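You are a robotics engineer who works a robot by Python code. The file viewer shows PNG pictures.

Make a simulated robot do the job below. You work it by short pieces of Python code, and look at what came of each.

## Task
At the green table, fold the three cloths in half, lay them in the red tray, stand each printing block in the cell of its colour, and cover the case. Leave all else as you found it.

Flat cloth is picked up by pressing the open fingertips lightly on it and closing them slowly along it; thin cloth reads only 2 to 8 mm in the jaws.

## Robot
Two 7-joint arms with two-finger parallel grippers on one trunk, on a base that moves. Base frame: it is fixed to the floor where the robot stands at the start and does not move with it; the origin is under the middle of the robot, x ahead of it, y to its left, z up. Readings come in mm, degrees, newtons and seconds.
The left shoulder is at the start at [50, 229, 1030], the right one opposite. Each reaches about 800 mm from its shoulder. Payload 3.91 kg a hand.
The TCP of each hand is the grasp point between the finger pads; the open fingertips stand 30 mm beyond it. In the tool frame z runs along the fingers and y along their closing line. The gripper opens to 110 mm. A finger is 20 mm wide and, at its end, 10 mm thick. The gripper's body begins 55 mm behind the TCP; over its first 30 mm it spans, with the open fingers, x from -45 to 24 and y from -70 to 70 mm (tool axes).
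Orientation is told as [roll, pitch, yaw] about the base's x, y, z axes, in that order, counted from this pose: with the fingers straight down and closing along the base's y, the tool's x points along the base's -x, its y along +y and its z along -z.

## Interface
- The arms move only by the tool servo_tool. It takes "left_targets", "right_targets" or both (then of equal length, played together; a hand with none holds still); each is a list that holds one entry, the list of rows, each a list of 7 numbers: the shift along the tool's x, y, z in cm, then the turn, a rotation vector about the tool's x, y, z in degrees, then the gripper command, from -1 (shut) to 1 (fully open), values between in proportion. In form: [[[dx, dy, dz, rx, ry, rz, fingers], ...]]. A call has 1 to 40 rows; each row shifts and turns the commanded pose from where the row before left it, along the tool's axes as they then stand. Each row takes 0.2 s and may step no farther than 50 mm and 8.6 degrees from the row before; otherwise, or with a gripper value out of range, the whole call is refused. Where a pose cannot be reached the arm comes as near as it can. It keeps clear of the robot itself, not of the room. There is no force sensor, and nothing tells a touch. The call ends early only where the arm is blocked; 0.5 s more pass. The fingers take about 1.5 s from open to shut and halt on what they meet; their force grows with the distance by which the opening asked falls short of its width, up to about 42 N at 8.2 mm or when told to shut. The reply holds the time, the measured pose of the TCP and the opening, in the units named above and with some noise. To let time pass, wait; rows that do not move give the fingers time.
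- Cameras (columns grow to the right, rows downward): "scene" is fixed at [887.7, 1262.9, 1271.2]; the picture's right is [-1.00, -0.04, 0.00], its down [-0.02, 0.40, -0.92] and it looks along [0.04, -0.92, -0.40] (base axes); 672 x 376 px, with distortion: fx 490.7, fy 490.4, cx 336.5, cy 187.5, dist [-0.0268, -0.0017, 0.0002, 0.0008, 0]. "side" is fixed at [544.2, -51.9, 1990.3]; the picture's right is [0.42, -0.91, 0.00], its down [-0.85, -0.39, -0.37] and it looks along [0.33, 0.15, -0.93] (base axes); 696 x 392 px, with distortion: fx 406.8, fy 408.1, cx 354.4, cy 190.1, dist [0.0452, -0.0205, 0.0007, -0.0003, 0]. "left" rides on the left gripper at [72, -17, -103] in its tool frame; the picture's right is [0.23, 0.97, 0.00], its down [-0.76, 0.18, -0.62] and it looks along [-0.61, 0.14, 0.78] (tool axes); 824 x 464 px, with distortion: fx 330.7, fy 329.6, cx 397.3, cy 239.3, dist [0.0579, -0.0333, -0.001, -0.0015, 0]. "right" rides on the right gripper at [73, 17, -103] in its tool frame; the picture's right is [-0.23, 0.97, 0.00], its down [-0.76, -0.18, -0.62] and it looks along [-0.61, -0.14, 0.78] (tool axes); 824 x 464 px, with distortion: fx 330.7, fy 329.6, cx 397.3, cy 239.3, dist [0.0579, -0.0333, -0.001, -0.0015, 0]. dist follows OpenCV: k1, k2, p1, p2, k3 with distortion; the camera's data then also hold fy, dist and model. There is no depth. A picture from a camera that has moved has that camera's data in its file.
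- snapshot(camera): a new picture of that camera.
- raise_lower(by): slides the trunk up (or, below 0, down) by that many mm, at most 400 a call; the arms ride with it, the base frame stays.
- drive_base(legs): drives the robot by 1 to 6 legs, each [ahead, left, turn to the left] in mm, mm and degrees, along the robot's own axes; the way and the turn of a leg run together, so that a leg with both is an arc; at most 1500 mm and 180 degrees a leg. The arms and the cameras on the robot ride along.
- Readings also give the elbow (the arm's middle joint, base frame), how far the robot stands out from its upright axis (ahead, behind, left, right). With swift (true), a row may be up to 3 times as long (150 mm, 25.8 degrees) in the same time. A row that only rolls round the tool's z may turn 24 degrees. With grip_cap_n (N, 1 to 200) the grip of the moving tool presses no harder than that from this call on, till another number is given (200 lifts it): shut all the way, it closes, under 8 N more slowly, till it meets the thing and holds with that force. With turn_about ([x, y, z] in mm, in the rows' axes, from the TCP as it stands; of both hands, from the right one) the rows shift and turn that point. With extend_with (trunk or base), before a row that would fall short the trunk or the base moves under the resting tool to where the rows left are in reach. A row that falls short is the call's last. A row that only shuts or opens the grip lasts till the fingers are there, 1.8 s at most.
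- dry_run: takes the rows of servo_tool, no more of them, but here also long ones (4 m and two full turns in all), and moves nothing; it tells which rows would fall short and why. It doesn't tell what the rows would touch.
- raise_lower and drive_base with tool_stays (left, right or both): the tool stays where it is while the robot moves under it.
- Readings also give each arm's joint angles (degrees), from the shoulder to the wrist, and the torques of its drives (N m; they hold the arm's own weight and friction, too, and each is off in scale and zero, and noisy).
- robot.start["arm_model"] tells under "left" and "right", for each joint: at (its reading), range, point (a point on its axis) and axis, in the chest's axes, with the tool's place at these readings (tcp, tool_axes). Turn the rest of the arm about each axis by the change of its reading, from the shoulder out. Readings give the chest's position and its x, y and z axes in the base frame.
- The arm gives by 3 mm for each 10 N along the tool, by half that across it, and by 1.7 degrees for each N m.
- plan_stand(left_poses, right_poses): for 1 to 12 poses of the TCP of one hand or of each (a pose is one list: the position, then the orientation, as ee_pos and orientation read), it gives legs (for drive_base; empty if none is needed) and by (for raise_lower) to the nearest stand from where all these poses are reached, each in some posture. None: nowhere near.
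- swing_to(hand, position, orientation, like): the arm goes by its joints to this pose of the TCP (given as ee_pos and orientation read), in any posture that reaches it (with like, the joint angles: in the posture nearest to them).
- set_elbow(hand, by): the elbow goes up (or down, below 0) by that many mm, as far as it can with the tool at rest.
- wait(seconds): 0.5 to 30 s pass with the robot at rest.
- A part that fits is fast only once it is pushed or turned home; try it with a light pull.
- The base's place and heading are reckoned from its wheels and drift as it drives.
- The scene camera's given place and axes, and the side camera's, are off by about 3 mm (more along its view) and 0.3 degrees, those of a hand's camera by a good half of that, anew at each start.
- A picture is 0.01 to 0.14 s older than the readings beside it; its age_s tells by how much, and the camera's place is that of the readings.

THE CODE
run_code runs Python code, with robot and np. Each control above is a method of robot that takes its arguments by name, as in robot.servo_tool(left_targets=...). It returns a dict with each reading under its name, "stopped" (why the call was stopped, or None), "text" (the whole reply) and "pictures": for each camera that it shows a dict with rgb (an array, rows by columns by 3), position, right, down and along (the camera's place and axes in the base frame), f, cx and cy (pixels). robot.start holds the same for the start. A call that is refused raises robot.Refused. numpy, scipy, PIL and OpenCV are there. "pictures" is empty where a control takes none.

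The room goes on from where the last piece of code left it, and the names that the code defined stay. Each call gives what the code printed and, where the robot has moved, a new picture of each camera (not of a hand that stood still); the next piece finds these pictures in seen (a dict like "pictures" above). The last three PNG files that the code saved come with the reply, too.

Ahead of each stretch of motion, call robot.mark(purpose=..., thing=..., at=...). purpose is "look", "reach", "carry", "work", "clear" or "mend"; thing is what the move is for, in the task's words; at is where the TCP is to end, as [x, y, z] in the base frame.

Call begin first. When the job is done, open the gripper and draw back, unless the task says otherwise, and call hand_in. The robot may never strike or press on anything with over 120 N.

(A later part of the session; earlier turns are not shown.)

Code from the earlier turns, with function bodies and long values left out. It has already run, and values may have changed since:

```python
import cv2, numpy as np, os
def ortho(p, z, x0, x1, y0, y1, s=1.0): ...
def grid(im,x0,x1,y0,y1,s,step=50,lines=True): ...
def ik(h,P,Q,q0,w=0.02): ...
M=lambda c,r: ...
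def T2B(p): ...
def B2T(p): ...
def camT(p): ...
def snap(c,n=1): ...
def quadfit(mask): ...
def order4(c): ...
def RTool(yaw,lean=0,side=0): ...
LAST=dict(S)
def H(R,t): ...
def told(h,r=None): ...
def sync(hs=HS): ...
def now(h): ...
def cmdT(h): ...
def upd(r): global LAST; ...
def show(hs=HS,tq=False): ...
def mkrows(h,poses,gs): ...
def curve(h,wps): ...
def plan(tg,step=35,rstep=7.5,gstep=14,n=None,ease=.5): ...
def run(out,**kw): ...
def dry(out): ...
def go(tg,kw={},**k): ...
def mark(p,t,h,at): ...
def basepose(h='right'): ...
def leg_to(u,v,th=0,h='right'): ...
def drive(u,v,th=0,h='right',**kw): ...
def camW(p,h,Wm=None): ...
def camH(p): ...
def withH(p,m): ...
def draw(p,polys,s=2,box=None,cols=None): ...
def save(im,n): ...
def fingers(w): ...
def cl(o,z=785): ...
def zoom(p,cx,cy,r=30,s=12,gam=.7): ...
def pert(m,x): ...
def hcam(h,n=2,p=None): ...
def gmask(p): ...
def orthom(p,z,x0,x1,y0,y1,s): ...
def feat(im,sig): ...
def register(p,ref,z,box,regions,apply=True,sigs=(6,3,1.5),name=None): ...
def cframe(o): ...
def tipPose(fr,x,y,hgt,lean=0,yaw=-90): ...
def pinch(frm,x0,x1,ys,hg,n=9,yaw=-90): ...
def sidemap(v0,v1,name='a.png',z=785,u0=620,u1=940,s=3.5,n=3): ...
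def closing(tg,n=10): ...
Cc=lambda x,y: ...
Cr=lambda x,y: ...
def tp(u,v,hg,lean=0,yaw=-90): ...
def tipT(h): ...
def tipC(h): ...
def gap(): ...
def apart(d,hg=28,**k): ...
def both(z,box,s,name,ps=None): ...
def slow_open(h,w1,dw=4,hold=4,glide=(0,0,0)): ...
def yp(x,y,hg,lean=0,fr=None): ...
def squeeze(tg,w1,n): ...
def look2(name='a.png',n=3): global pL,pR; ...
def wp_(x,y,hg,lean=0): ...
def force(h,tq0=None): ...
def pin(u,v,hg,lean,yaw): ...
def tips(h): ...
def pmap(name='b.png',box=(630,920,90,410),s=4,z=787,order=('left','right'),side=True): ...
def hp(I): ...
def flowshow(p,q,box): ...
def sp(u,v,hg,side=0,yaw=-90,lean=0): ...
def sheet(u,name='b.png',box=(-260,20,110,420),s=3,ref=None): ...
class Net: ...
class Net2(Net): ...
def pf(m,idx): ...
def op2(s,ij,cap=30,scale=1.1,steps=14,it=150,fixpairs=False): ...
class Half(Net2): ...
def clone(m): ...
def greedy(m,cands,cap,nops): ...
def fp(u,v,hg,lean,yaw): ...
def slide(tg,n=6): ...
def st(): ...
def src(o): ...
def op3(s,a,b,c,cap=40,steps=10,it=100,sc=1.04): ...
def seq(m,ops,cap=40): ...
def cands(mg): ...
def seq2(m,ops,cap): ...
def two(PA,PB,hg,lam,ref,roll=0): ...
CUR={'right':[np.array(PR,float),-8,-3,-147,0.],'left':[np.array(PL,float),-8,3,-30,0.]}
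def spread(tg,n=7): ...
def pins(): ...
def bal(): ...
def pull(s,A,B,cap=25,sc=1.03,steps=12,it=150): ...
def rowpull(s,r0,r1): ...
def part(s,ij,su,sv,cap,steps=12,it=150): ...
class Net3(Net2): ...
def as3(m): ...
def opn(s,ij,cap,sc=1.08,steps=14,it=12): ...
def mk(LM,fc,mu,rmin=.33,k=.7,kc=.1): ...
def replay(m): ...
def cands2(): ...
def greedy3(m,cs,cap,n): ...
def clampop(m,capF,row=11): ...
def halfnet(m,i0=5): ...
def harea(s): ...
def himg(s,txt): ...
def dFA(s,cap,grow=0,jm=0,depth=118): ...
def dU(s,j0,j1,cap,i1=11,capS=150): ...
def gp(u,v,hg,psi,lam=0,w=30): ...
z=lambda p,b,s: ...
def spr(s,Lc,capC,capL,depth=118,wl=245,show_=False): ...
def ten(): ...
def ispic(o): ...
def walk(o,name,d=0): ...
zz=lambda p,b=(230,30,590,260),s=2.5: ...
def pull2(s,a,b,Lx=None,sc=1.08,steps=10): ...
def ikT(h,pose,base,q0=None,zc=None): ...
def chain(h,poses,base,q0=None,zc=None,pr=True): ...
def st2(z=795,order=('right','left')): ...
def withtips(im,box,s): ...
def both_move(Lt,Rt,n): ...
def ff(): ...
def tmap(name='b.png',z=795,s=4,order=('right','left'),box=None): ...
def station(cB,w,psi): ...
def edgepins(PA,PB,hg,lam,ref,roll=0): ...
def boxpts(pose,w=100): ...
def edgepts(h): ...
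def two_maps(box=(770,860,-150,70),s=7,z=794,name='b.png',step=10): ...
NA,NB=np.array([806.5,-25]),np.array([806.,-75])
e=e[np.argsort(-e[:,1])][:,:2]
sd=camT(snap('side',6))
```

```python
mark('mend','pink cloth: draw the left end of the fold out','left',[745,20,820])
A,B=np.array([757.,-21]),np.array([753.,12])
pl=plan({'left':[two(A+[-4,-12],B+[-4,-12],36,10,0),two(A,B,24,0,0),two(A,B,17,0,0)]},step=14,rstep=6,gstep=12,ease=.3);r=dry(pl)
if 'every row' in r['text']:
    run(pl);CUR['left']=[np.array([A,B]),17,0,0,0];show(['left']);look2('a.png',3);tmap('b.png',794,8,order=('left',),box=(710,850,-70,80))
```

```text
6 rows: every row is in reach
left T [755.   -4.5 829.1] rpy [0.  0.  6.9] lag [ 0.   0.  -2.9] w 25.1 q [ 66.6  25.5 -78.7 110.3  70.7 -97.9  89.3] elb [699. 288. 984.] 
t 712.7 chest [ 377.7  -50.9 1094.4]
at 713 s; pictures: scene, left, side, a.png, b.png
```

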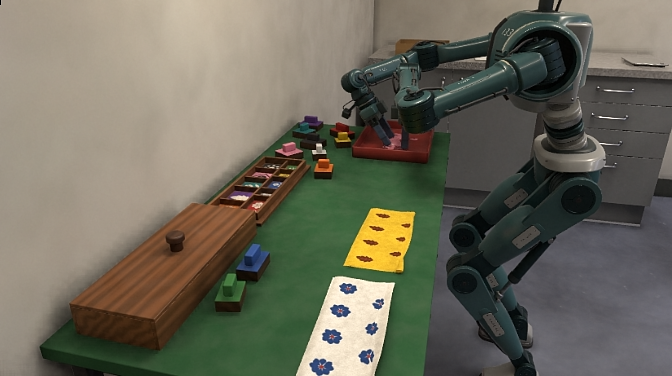

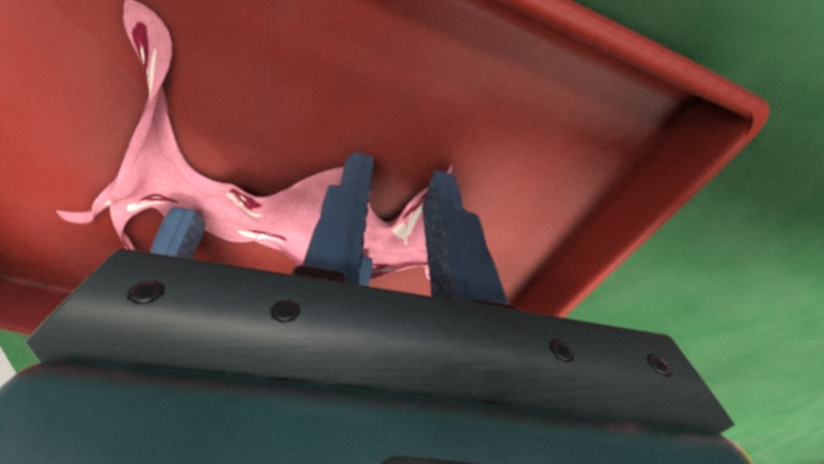

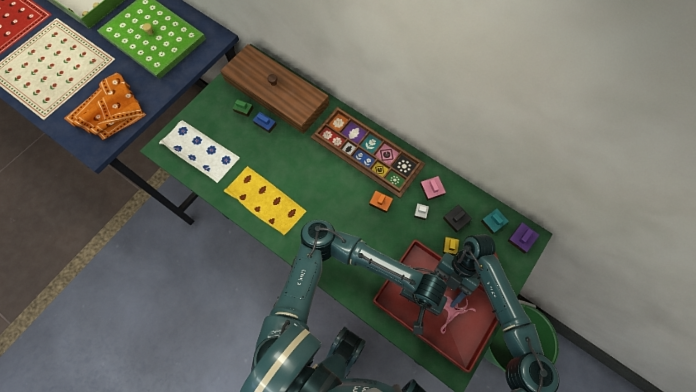

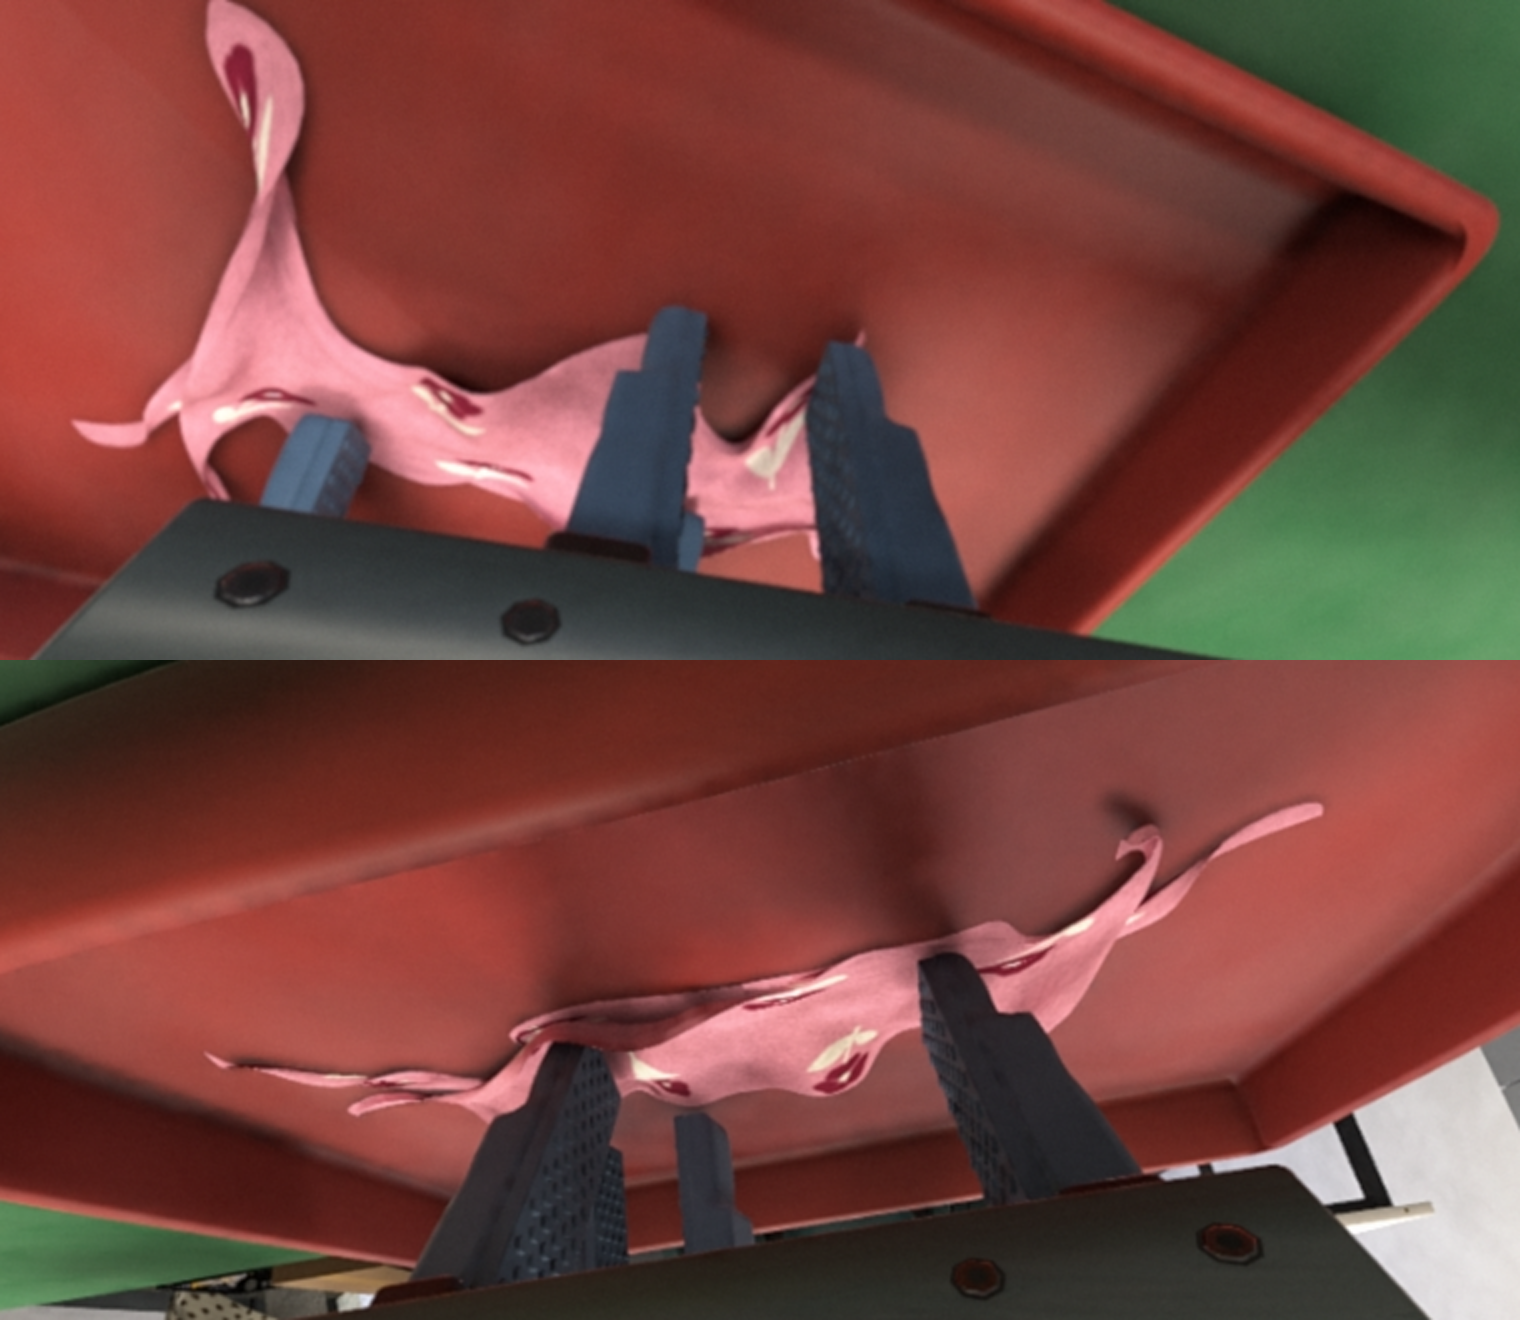

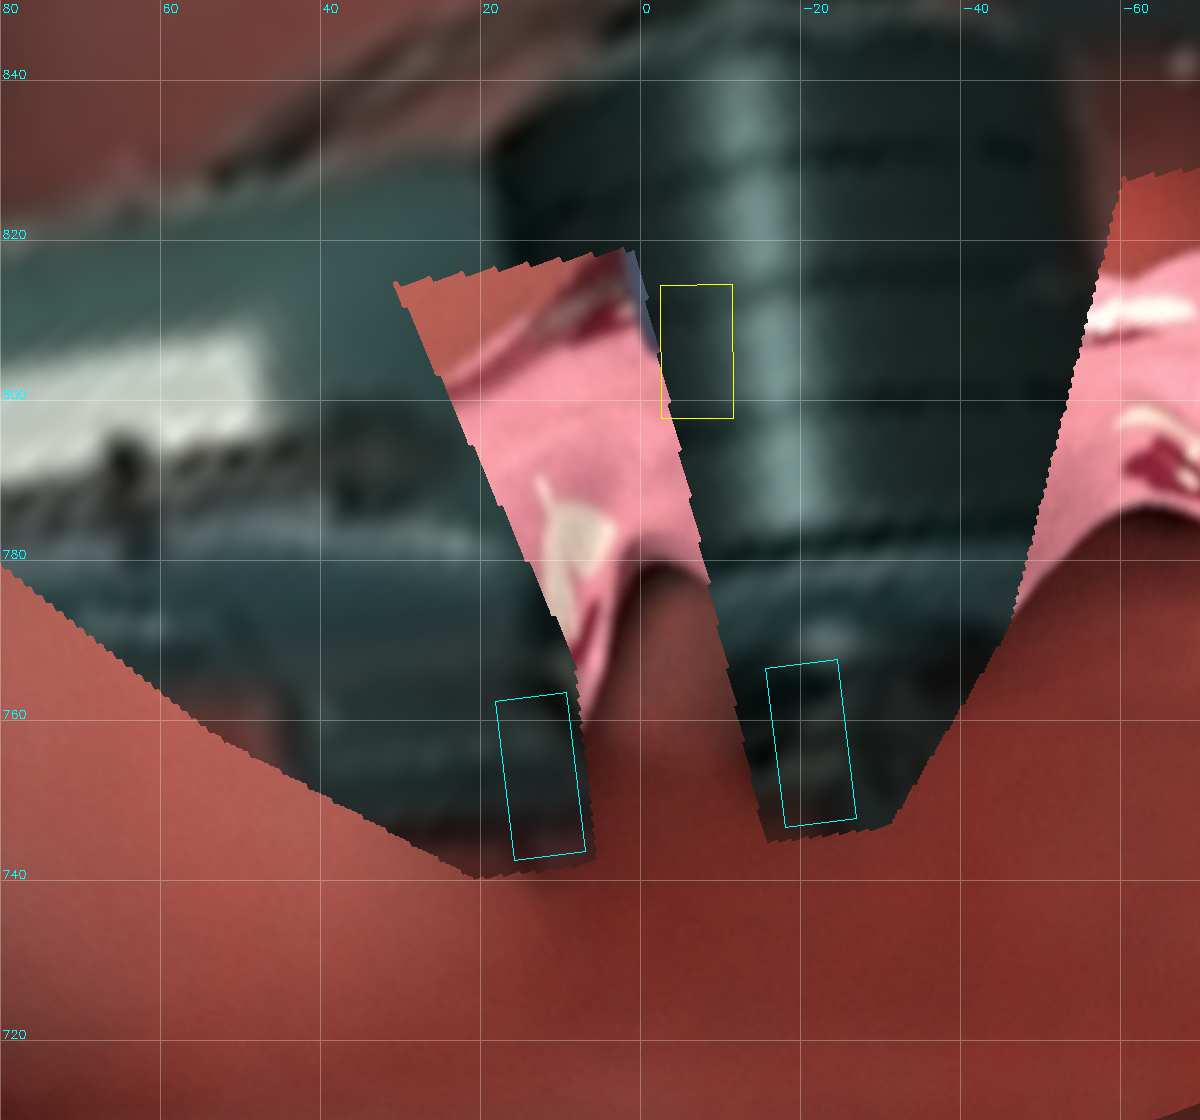

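```python
A,B=np.array([758.,-21.5]),np.array([754.,11])
spread({'left':([A,B],10,0,0)},n=1);TQL=np.array(LAST['left_joint torques'])
spread({'left':([A,B],-9,0,0)},n=3)
spread({'left':([A+[-2,0],(742,45)],-9,0,1)},n=6)
ff();look2('a.png',2)
```

```text
FL [  6.7 -11.7  34.9] FR [-3.3  6.8 29.3] wR 71.3
at 717 s; pictures: scene, left, side, a.png
```

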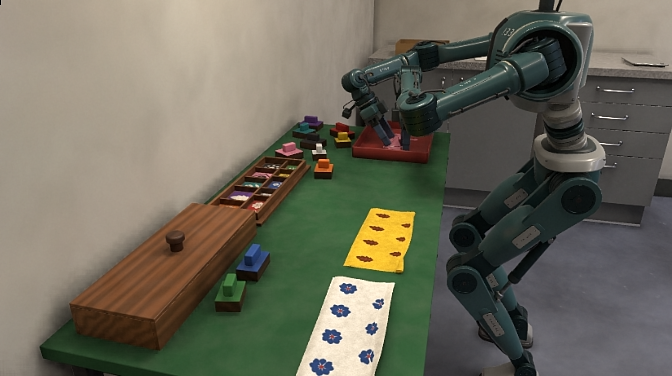

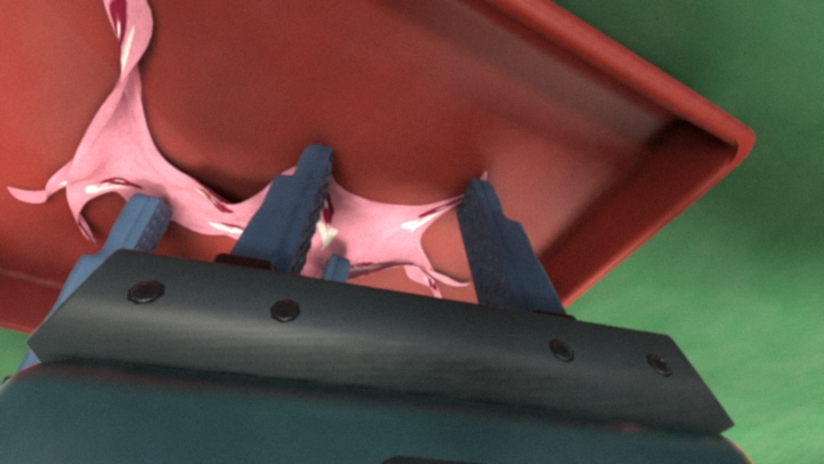

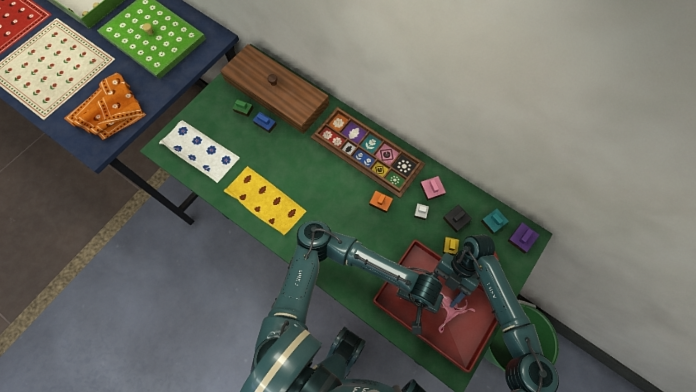

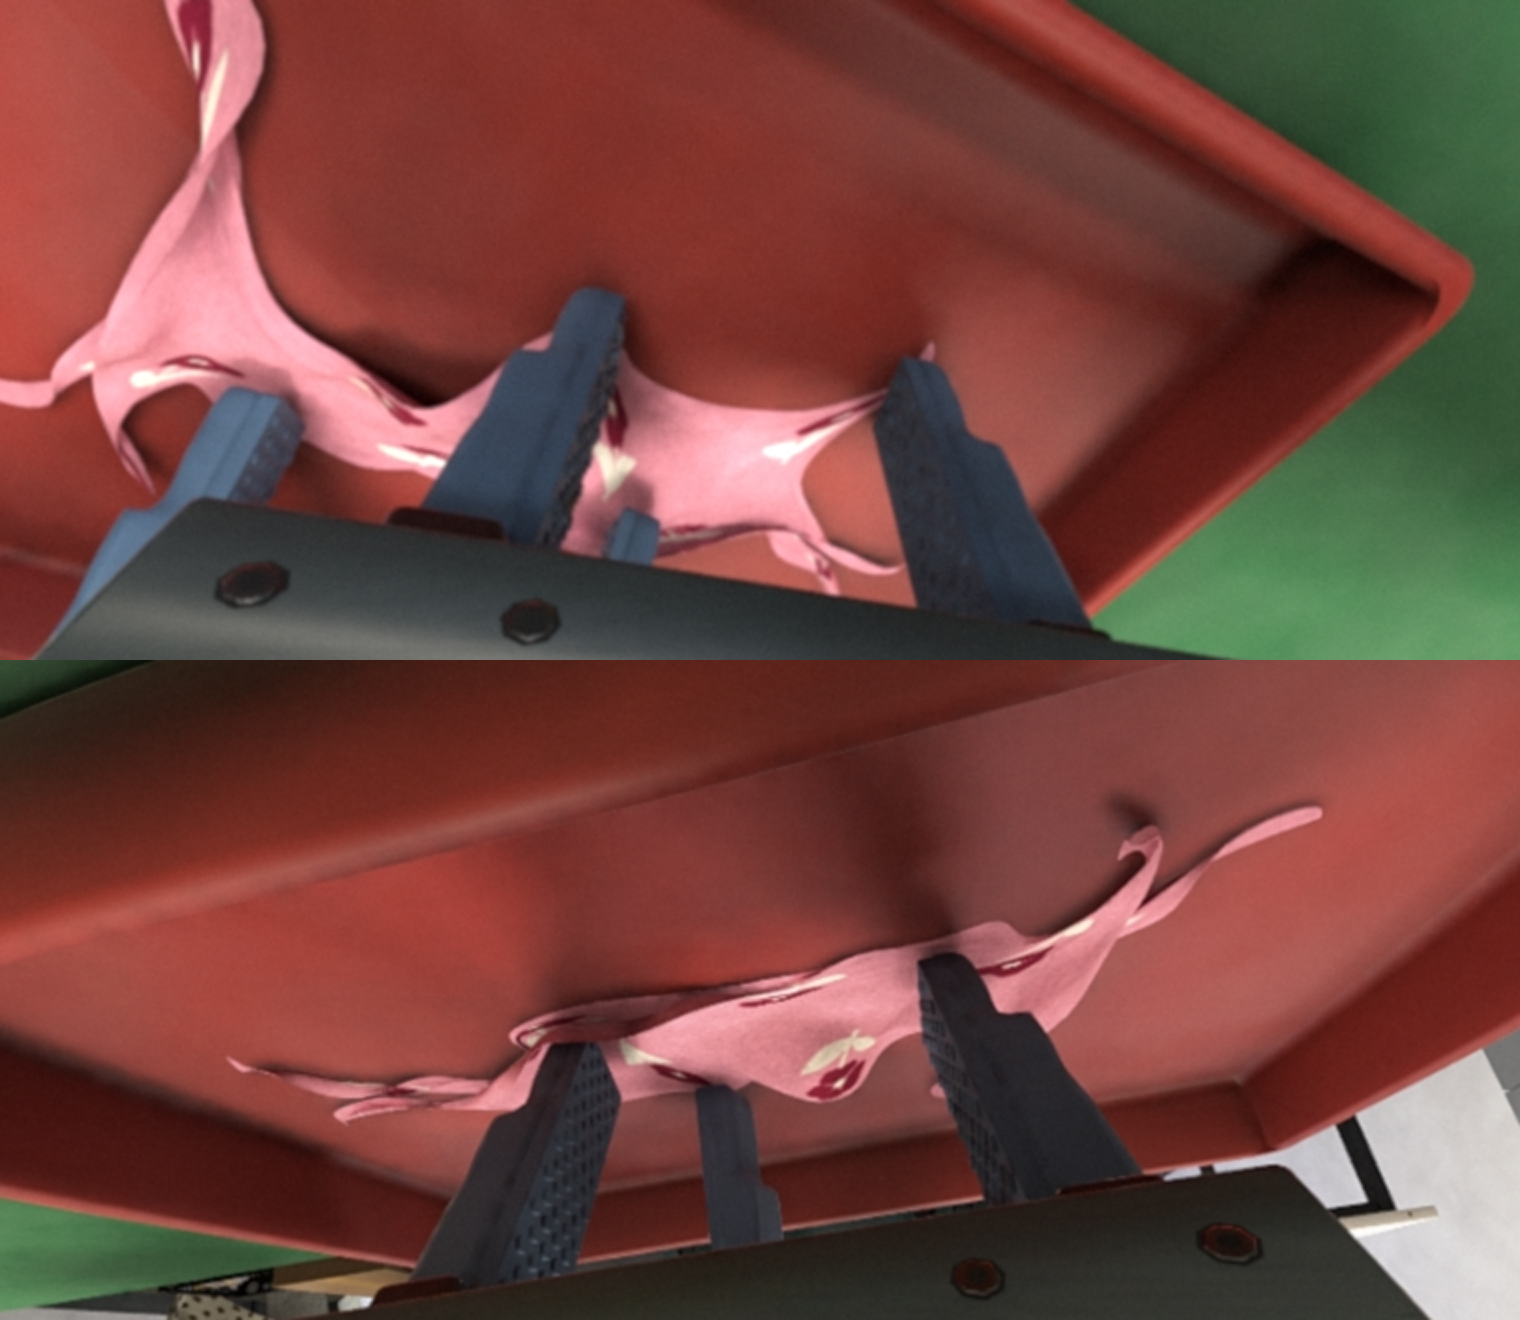

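```python
spread({'left':([A+[-7,1],(729,71)],-9,0,.5)},n=5)
ff();look2('a.png',3);tmap('b.png',794,5,order=('right','left'));print([np.mean(q,0) for q in tips('left')])
```

```text
FL [ 15.1 -10.9  33.5] FR [-8.9 10.9 30.2] wR 71.3
[array([758. , -27.4, 793.1]), array([736.7,  64.2, 792.7])]
at 723 s; pictures: scene, left, side, a.png, b.png
```

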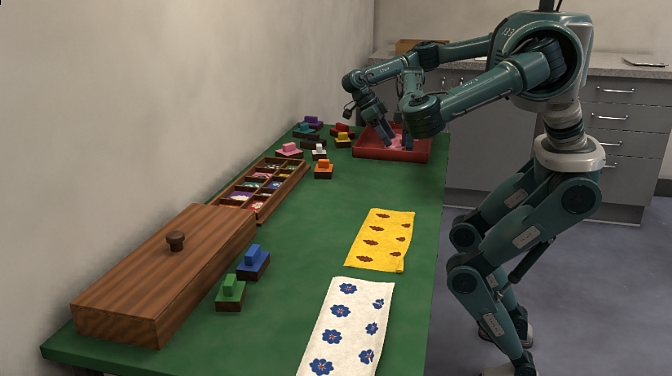

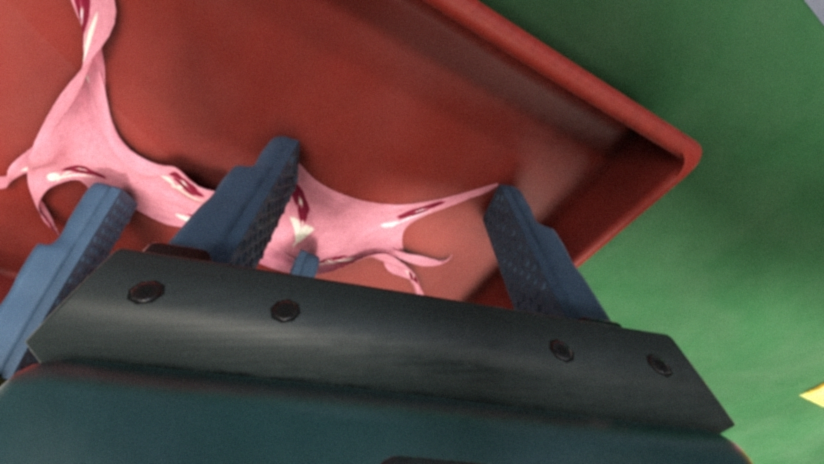

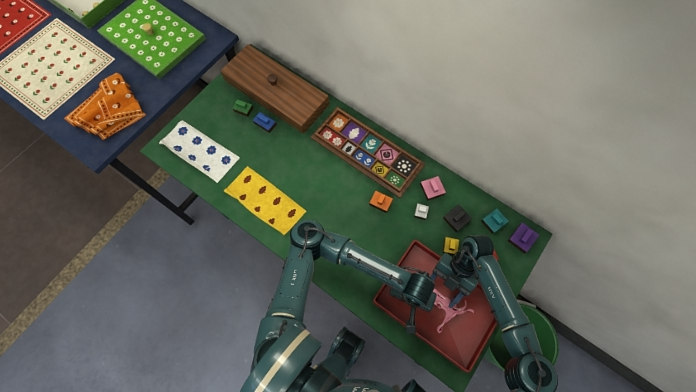

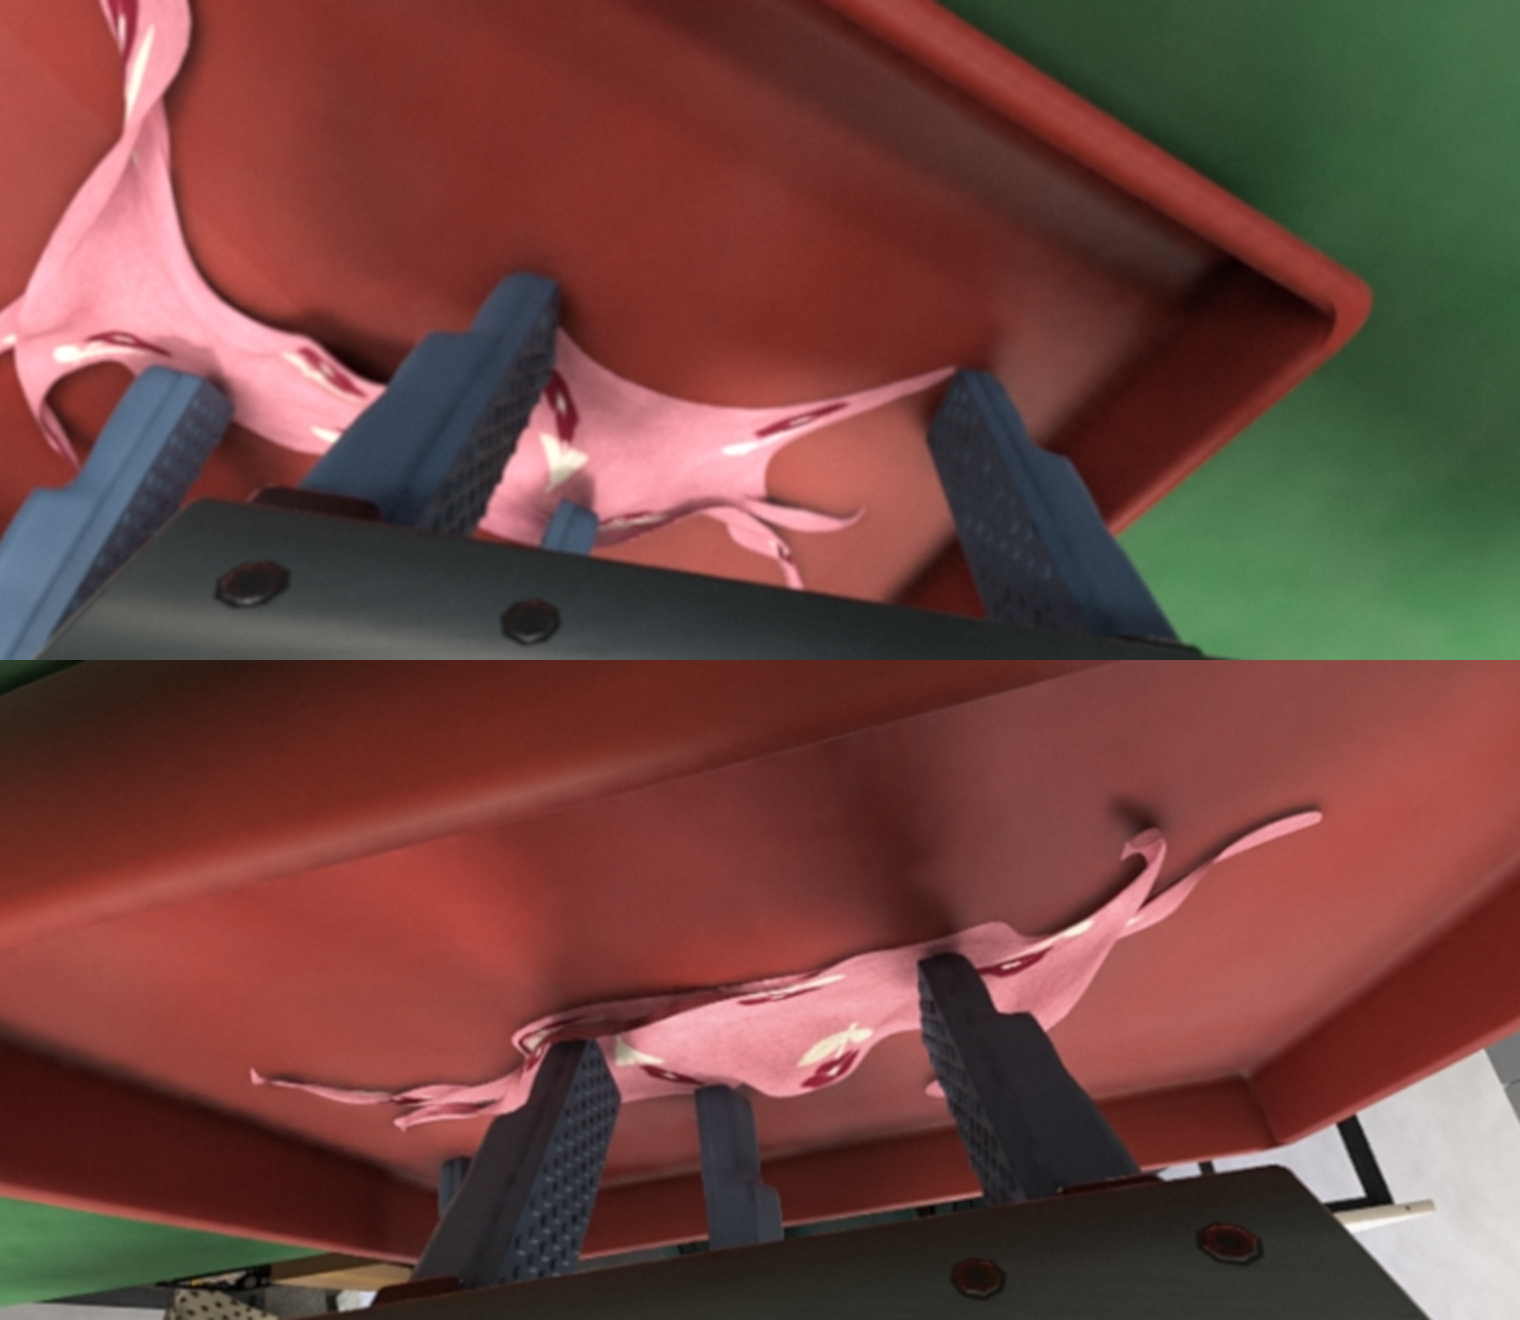

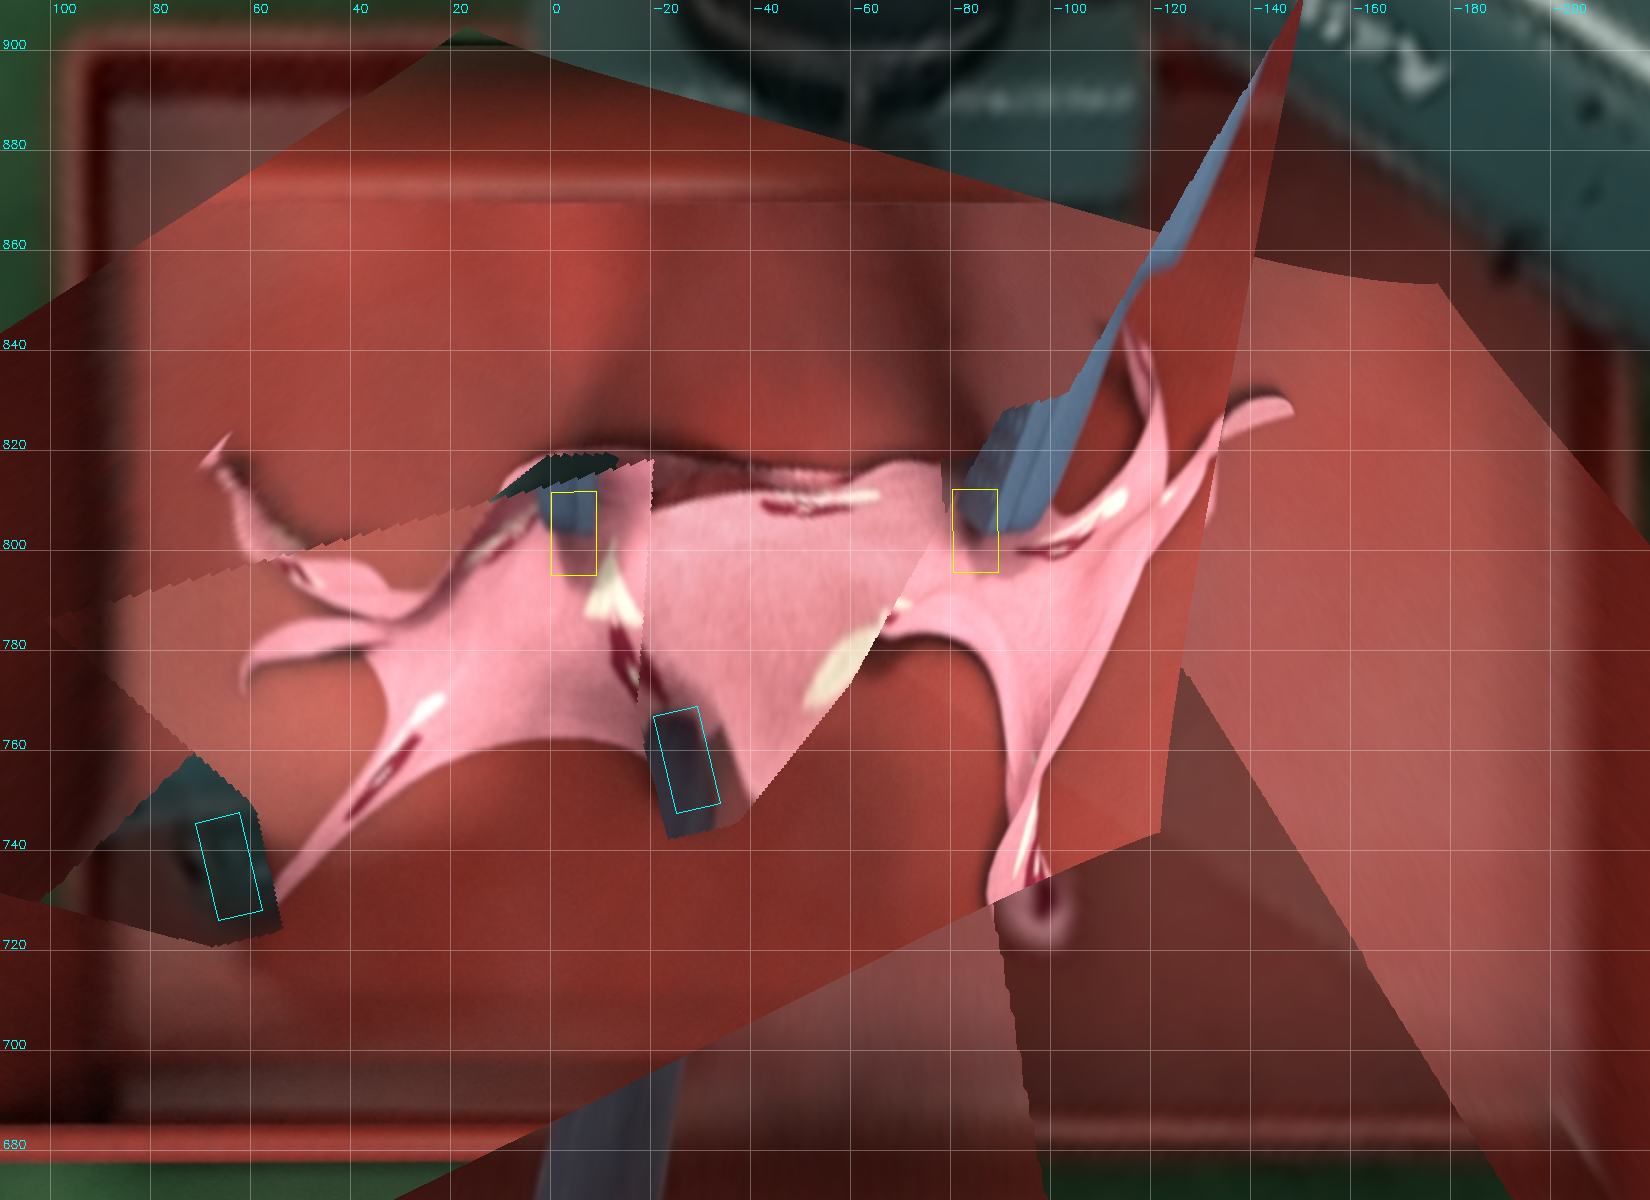

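```python
mark('mend','pink cloth: bring the left corners together','left',[757,54,820])
a=[np.mean(q,0)[:2] for q in tips('left')];a=sorted(a,key=lambda x:x[1])
pl=plan({'left':[two(a[0],a[1],7,0,10),two(a[0],a[1],24,0,10),gp(748,34,36,-25,0,72),gp(752,50,34,-70,0,50),gp(756,53,26,-90,0,40)]},step=18,rstep=8,gstep=12,ease=.3);r=dry(pl)
if 'every row' in r['text']:
    run(pl);show(['left']);look2('a.png',3);tmap('b.png',794,8,order=('right','left'),box=(700,850,-50,95))
```

```text
17 rows: every row is in reach
left T [756.1  52.5 838.3] rpy [  0.2   0.  -90.4] lag [ 0.1 -0.5 -2.7] w 40.0 q [ 73.2  36.9 -83.8 116.2  76.2 -92.3 -11.2] elb [ 683.  343. 1020.] 
t 726.8 chest [ 377.5  -50.8 1092.8]
at 729 s; pictures: scene, right, left, side, a.png, b.png
```

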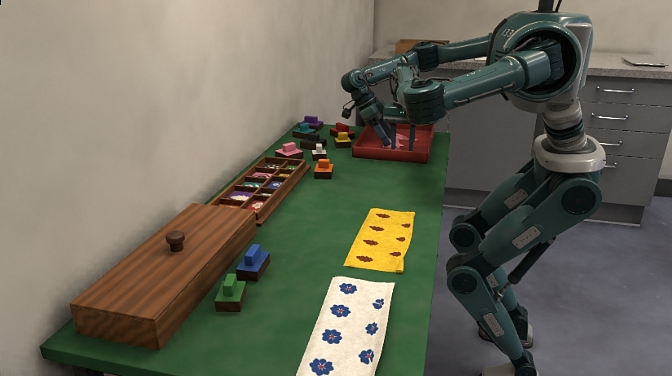

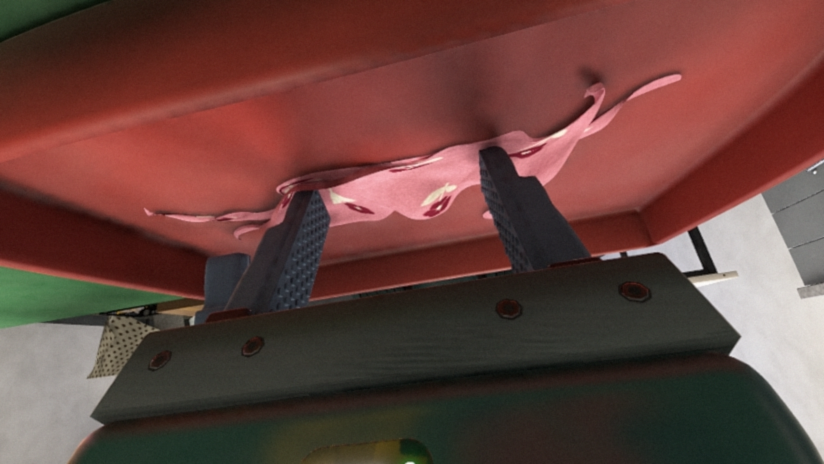

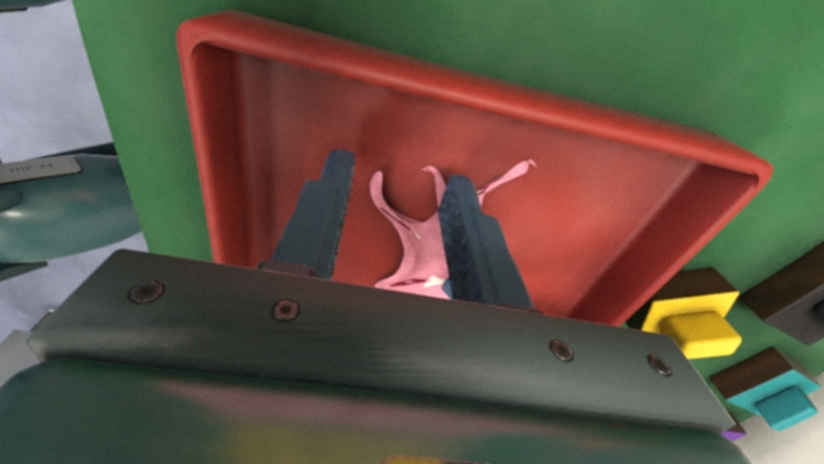

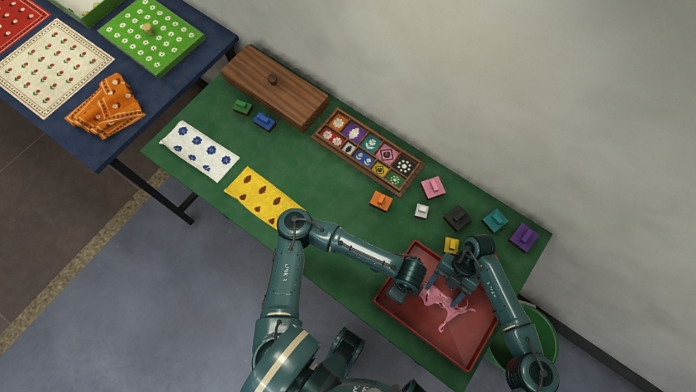

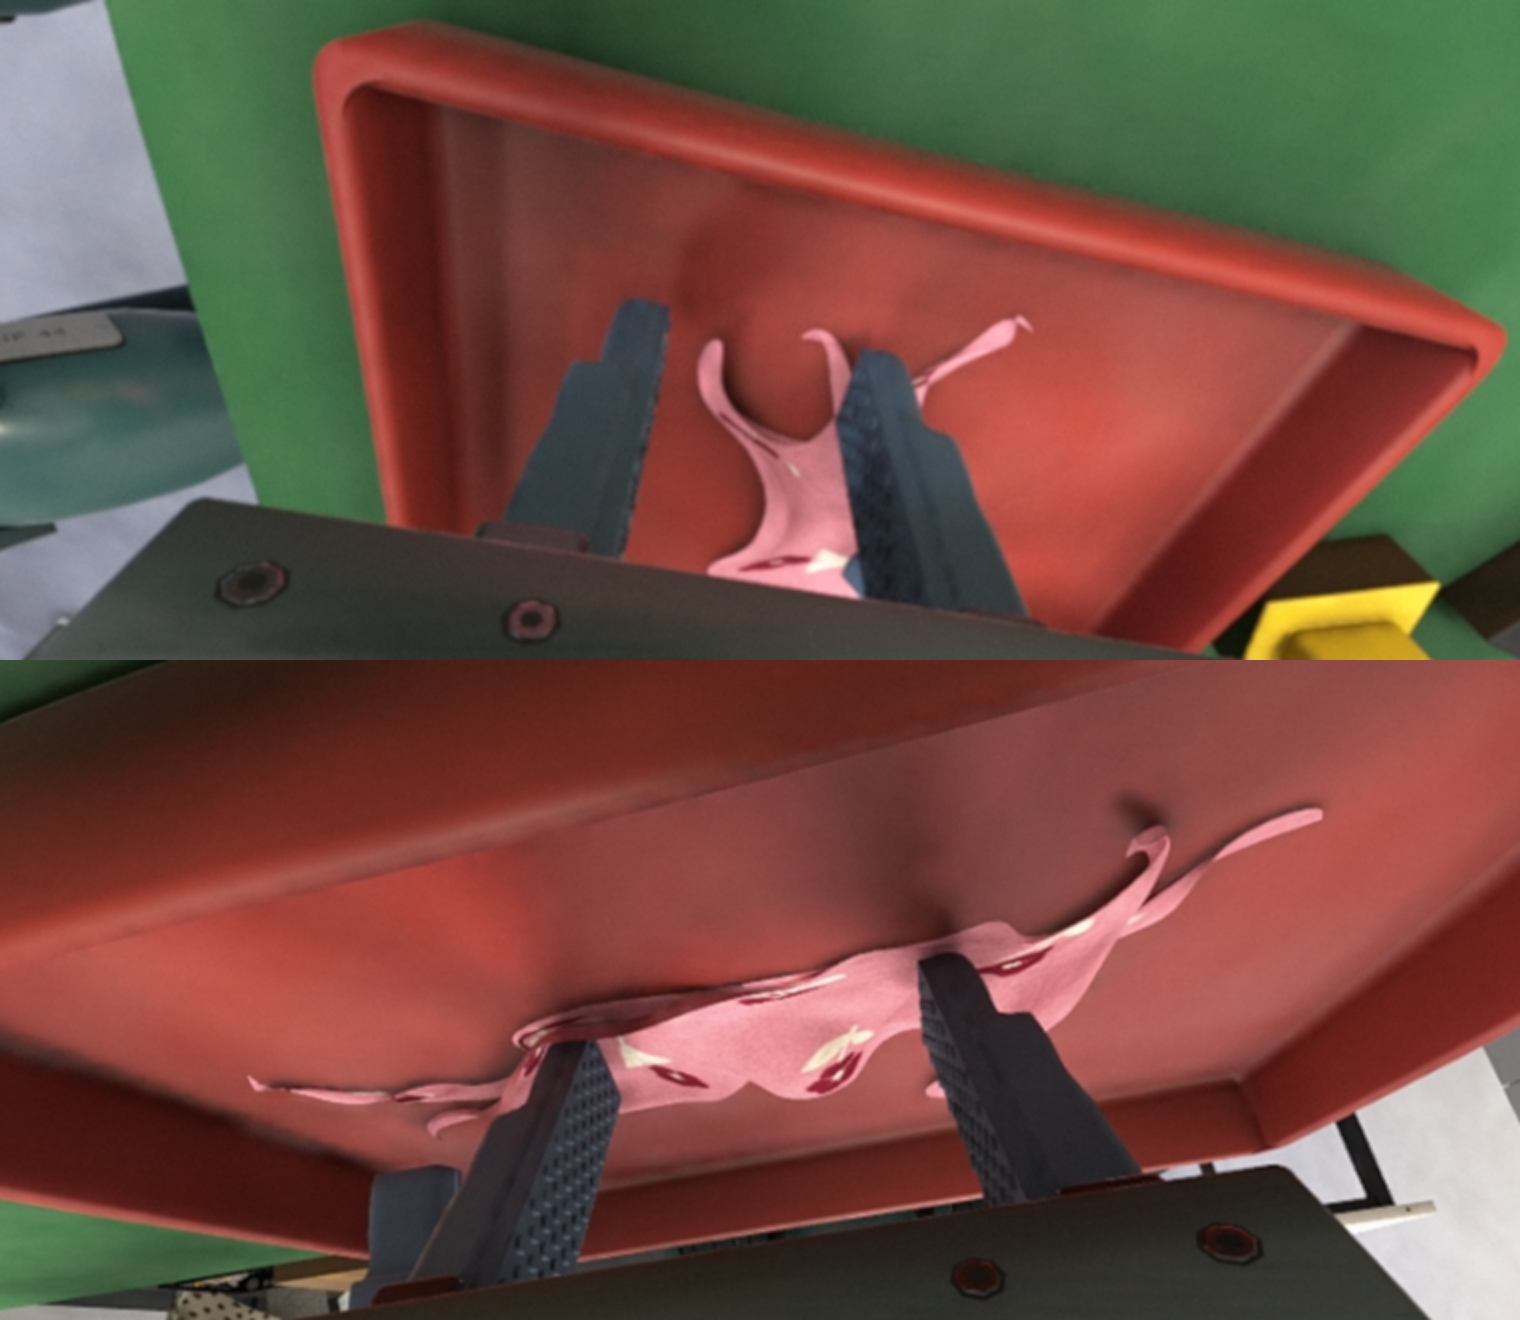

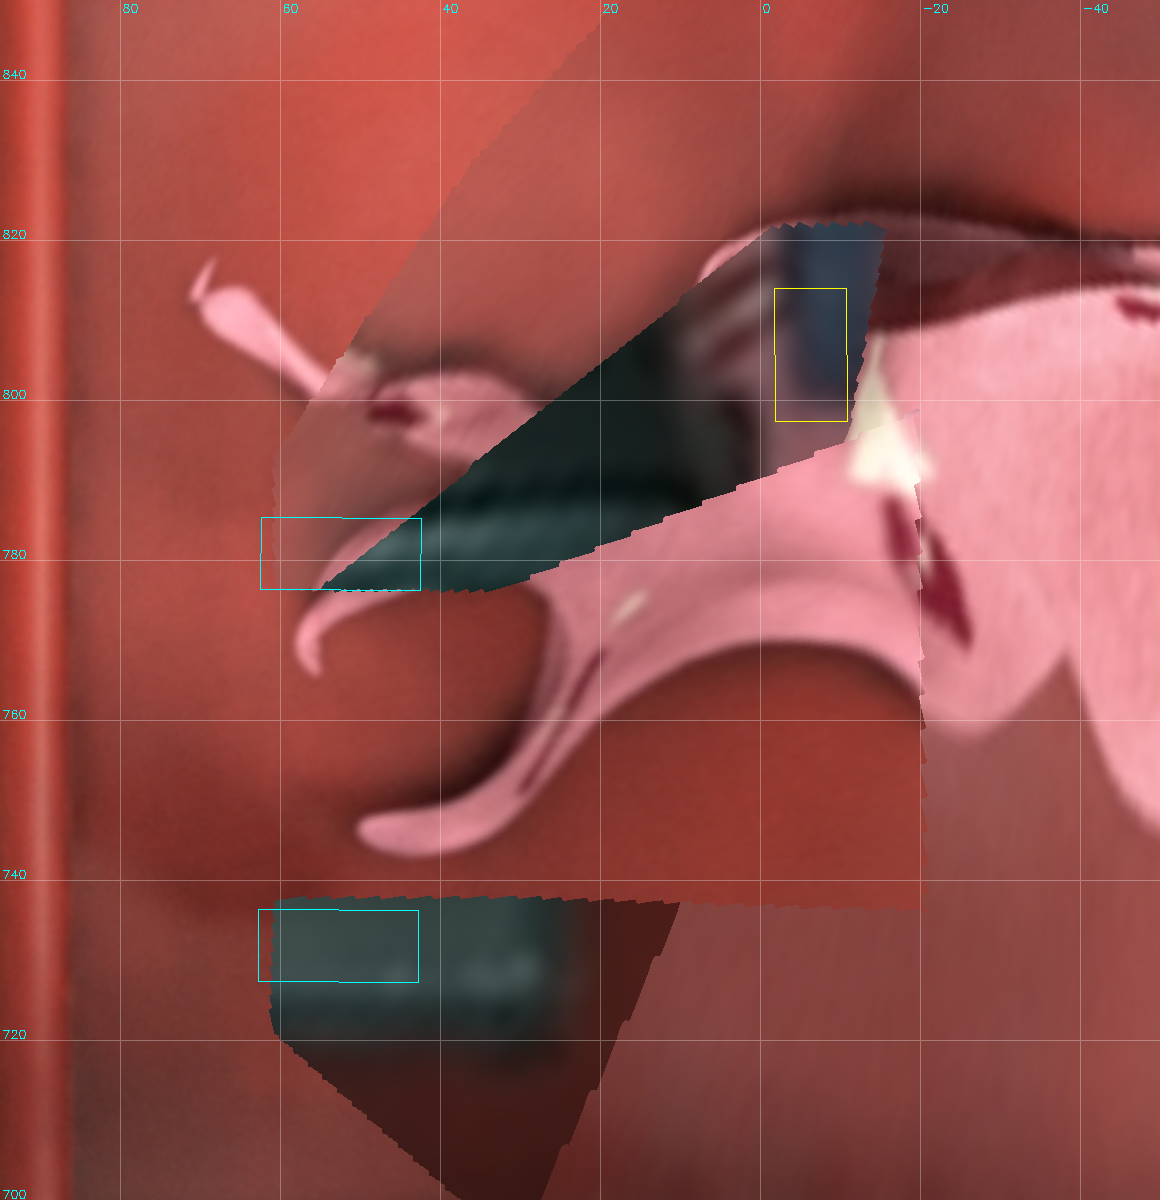

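```python
A,B=np.array([746.,45]),np.array([776.,51.5])
go({'left':[two(A,B,18,0,-90),two(A,B,10,0,-90)]},step=8,gstep=8,rstep=5,ease=.3)
CUR['left']=[np.array([A,B]),10,0,-90+12,0];TQL=np.array(LAST['left_joint torques'])
spread({'left':([A,B],-9,0,0)},n=3)
spread({'left':([(729,54),(803,60)],-9,0,0)},n=6)
ff();look2('a.png',2)
```

```text
FL [ 3.9 -6.2 34.8] FR [-4.2  3.6 30.5] wR 71.3
at 734 s; pictures: scene, left, side, a.png
```

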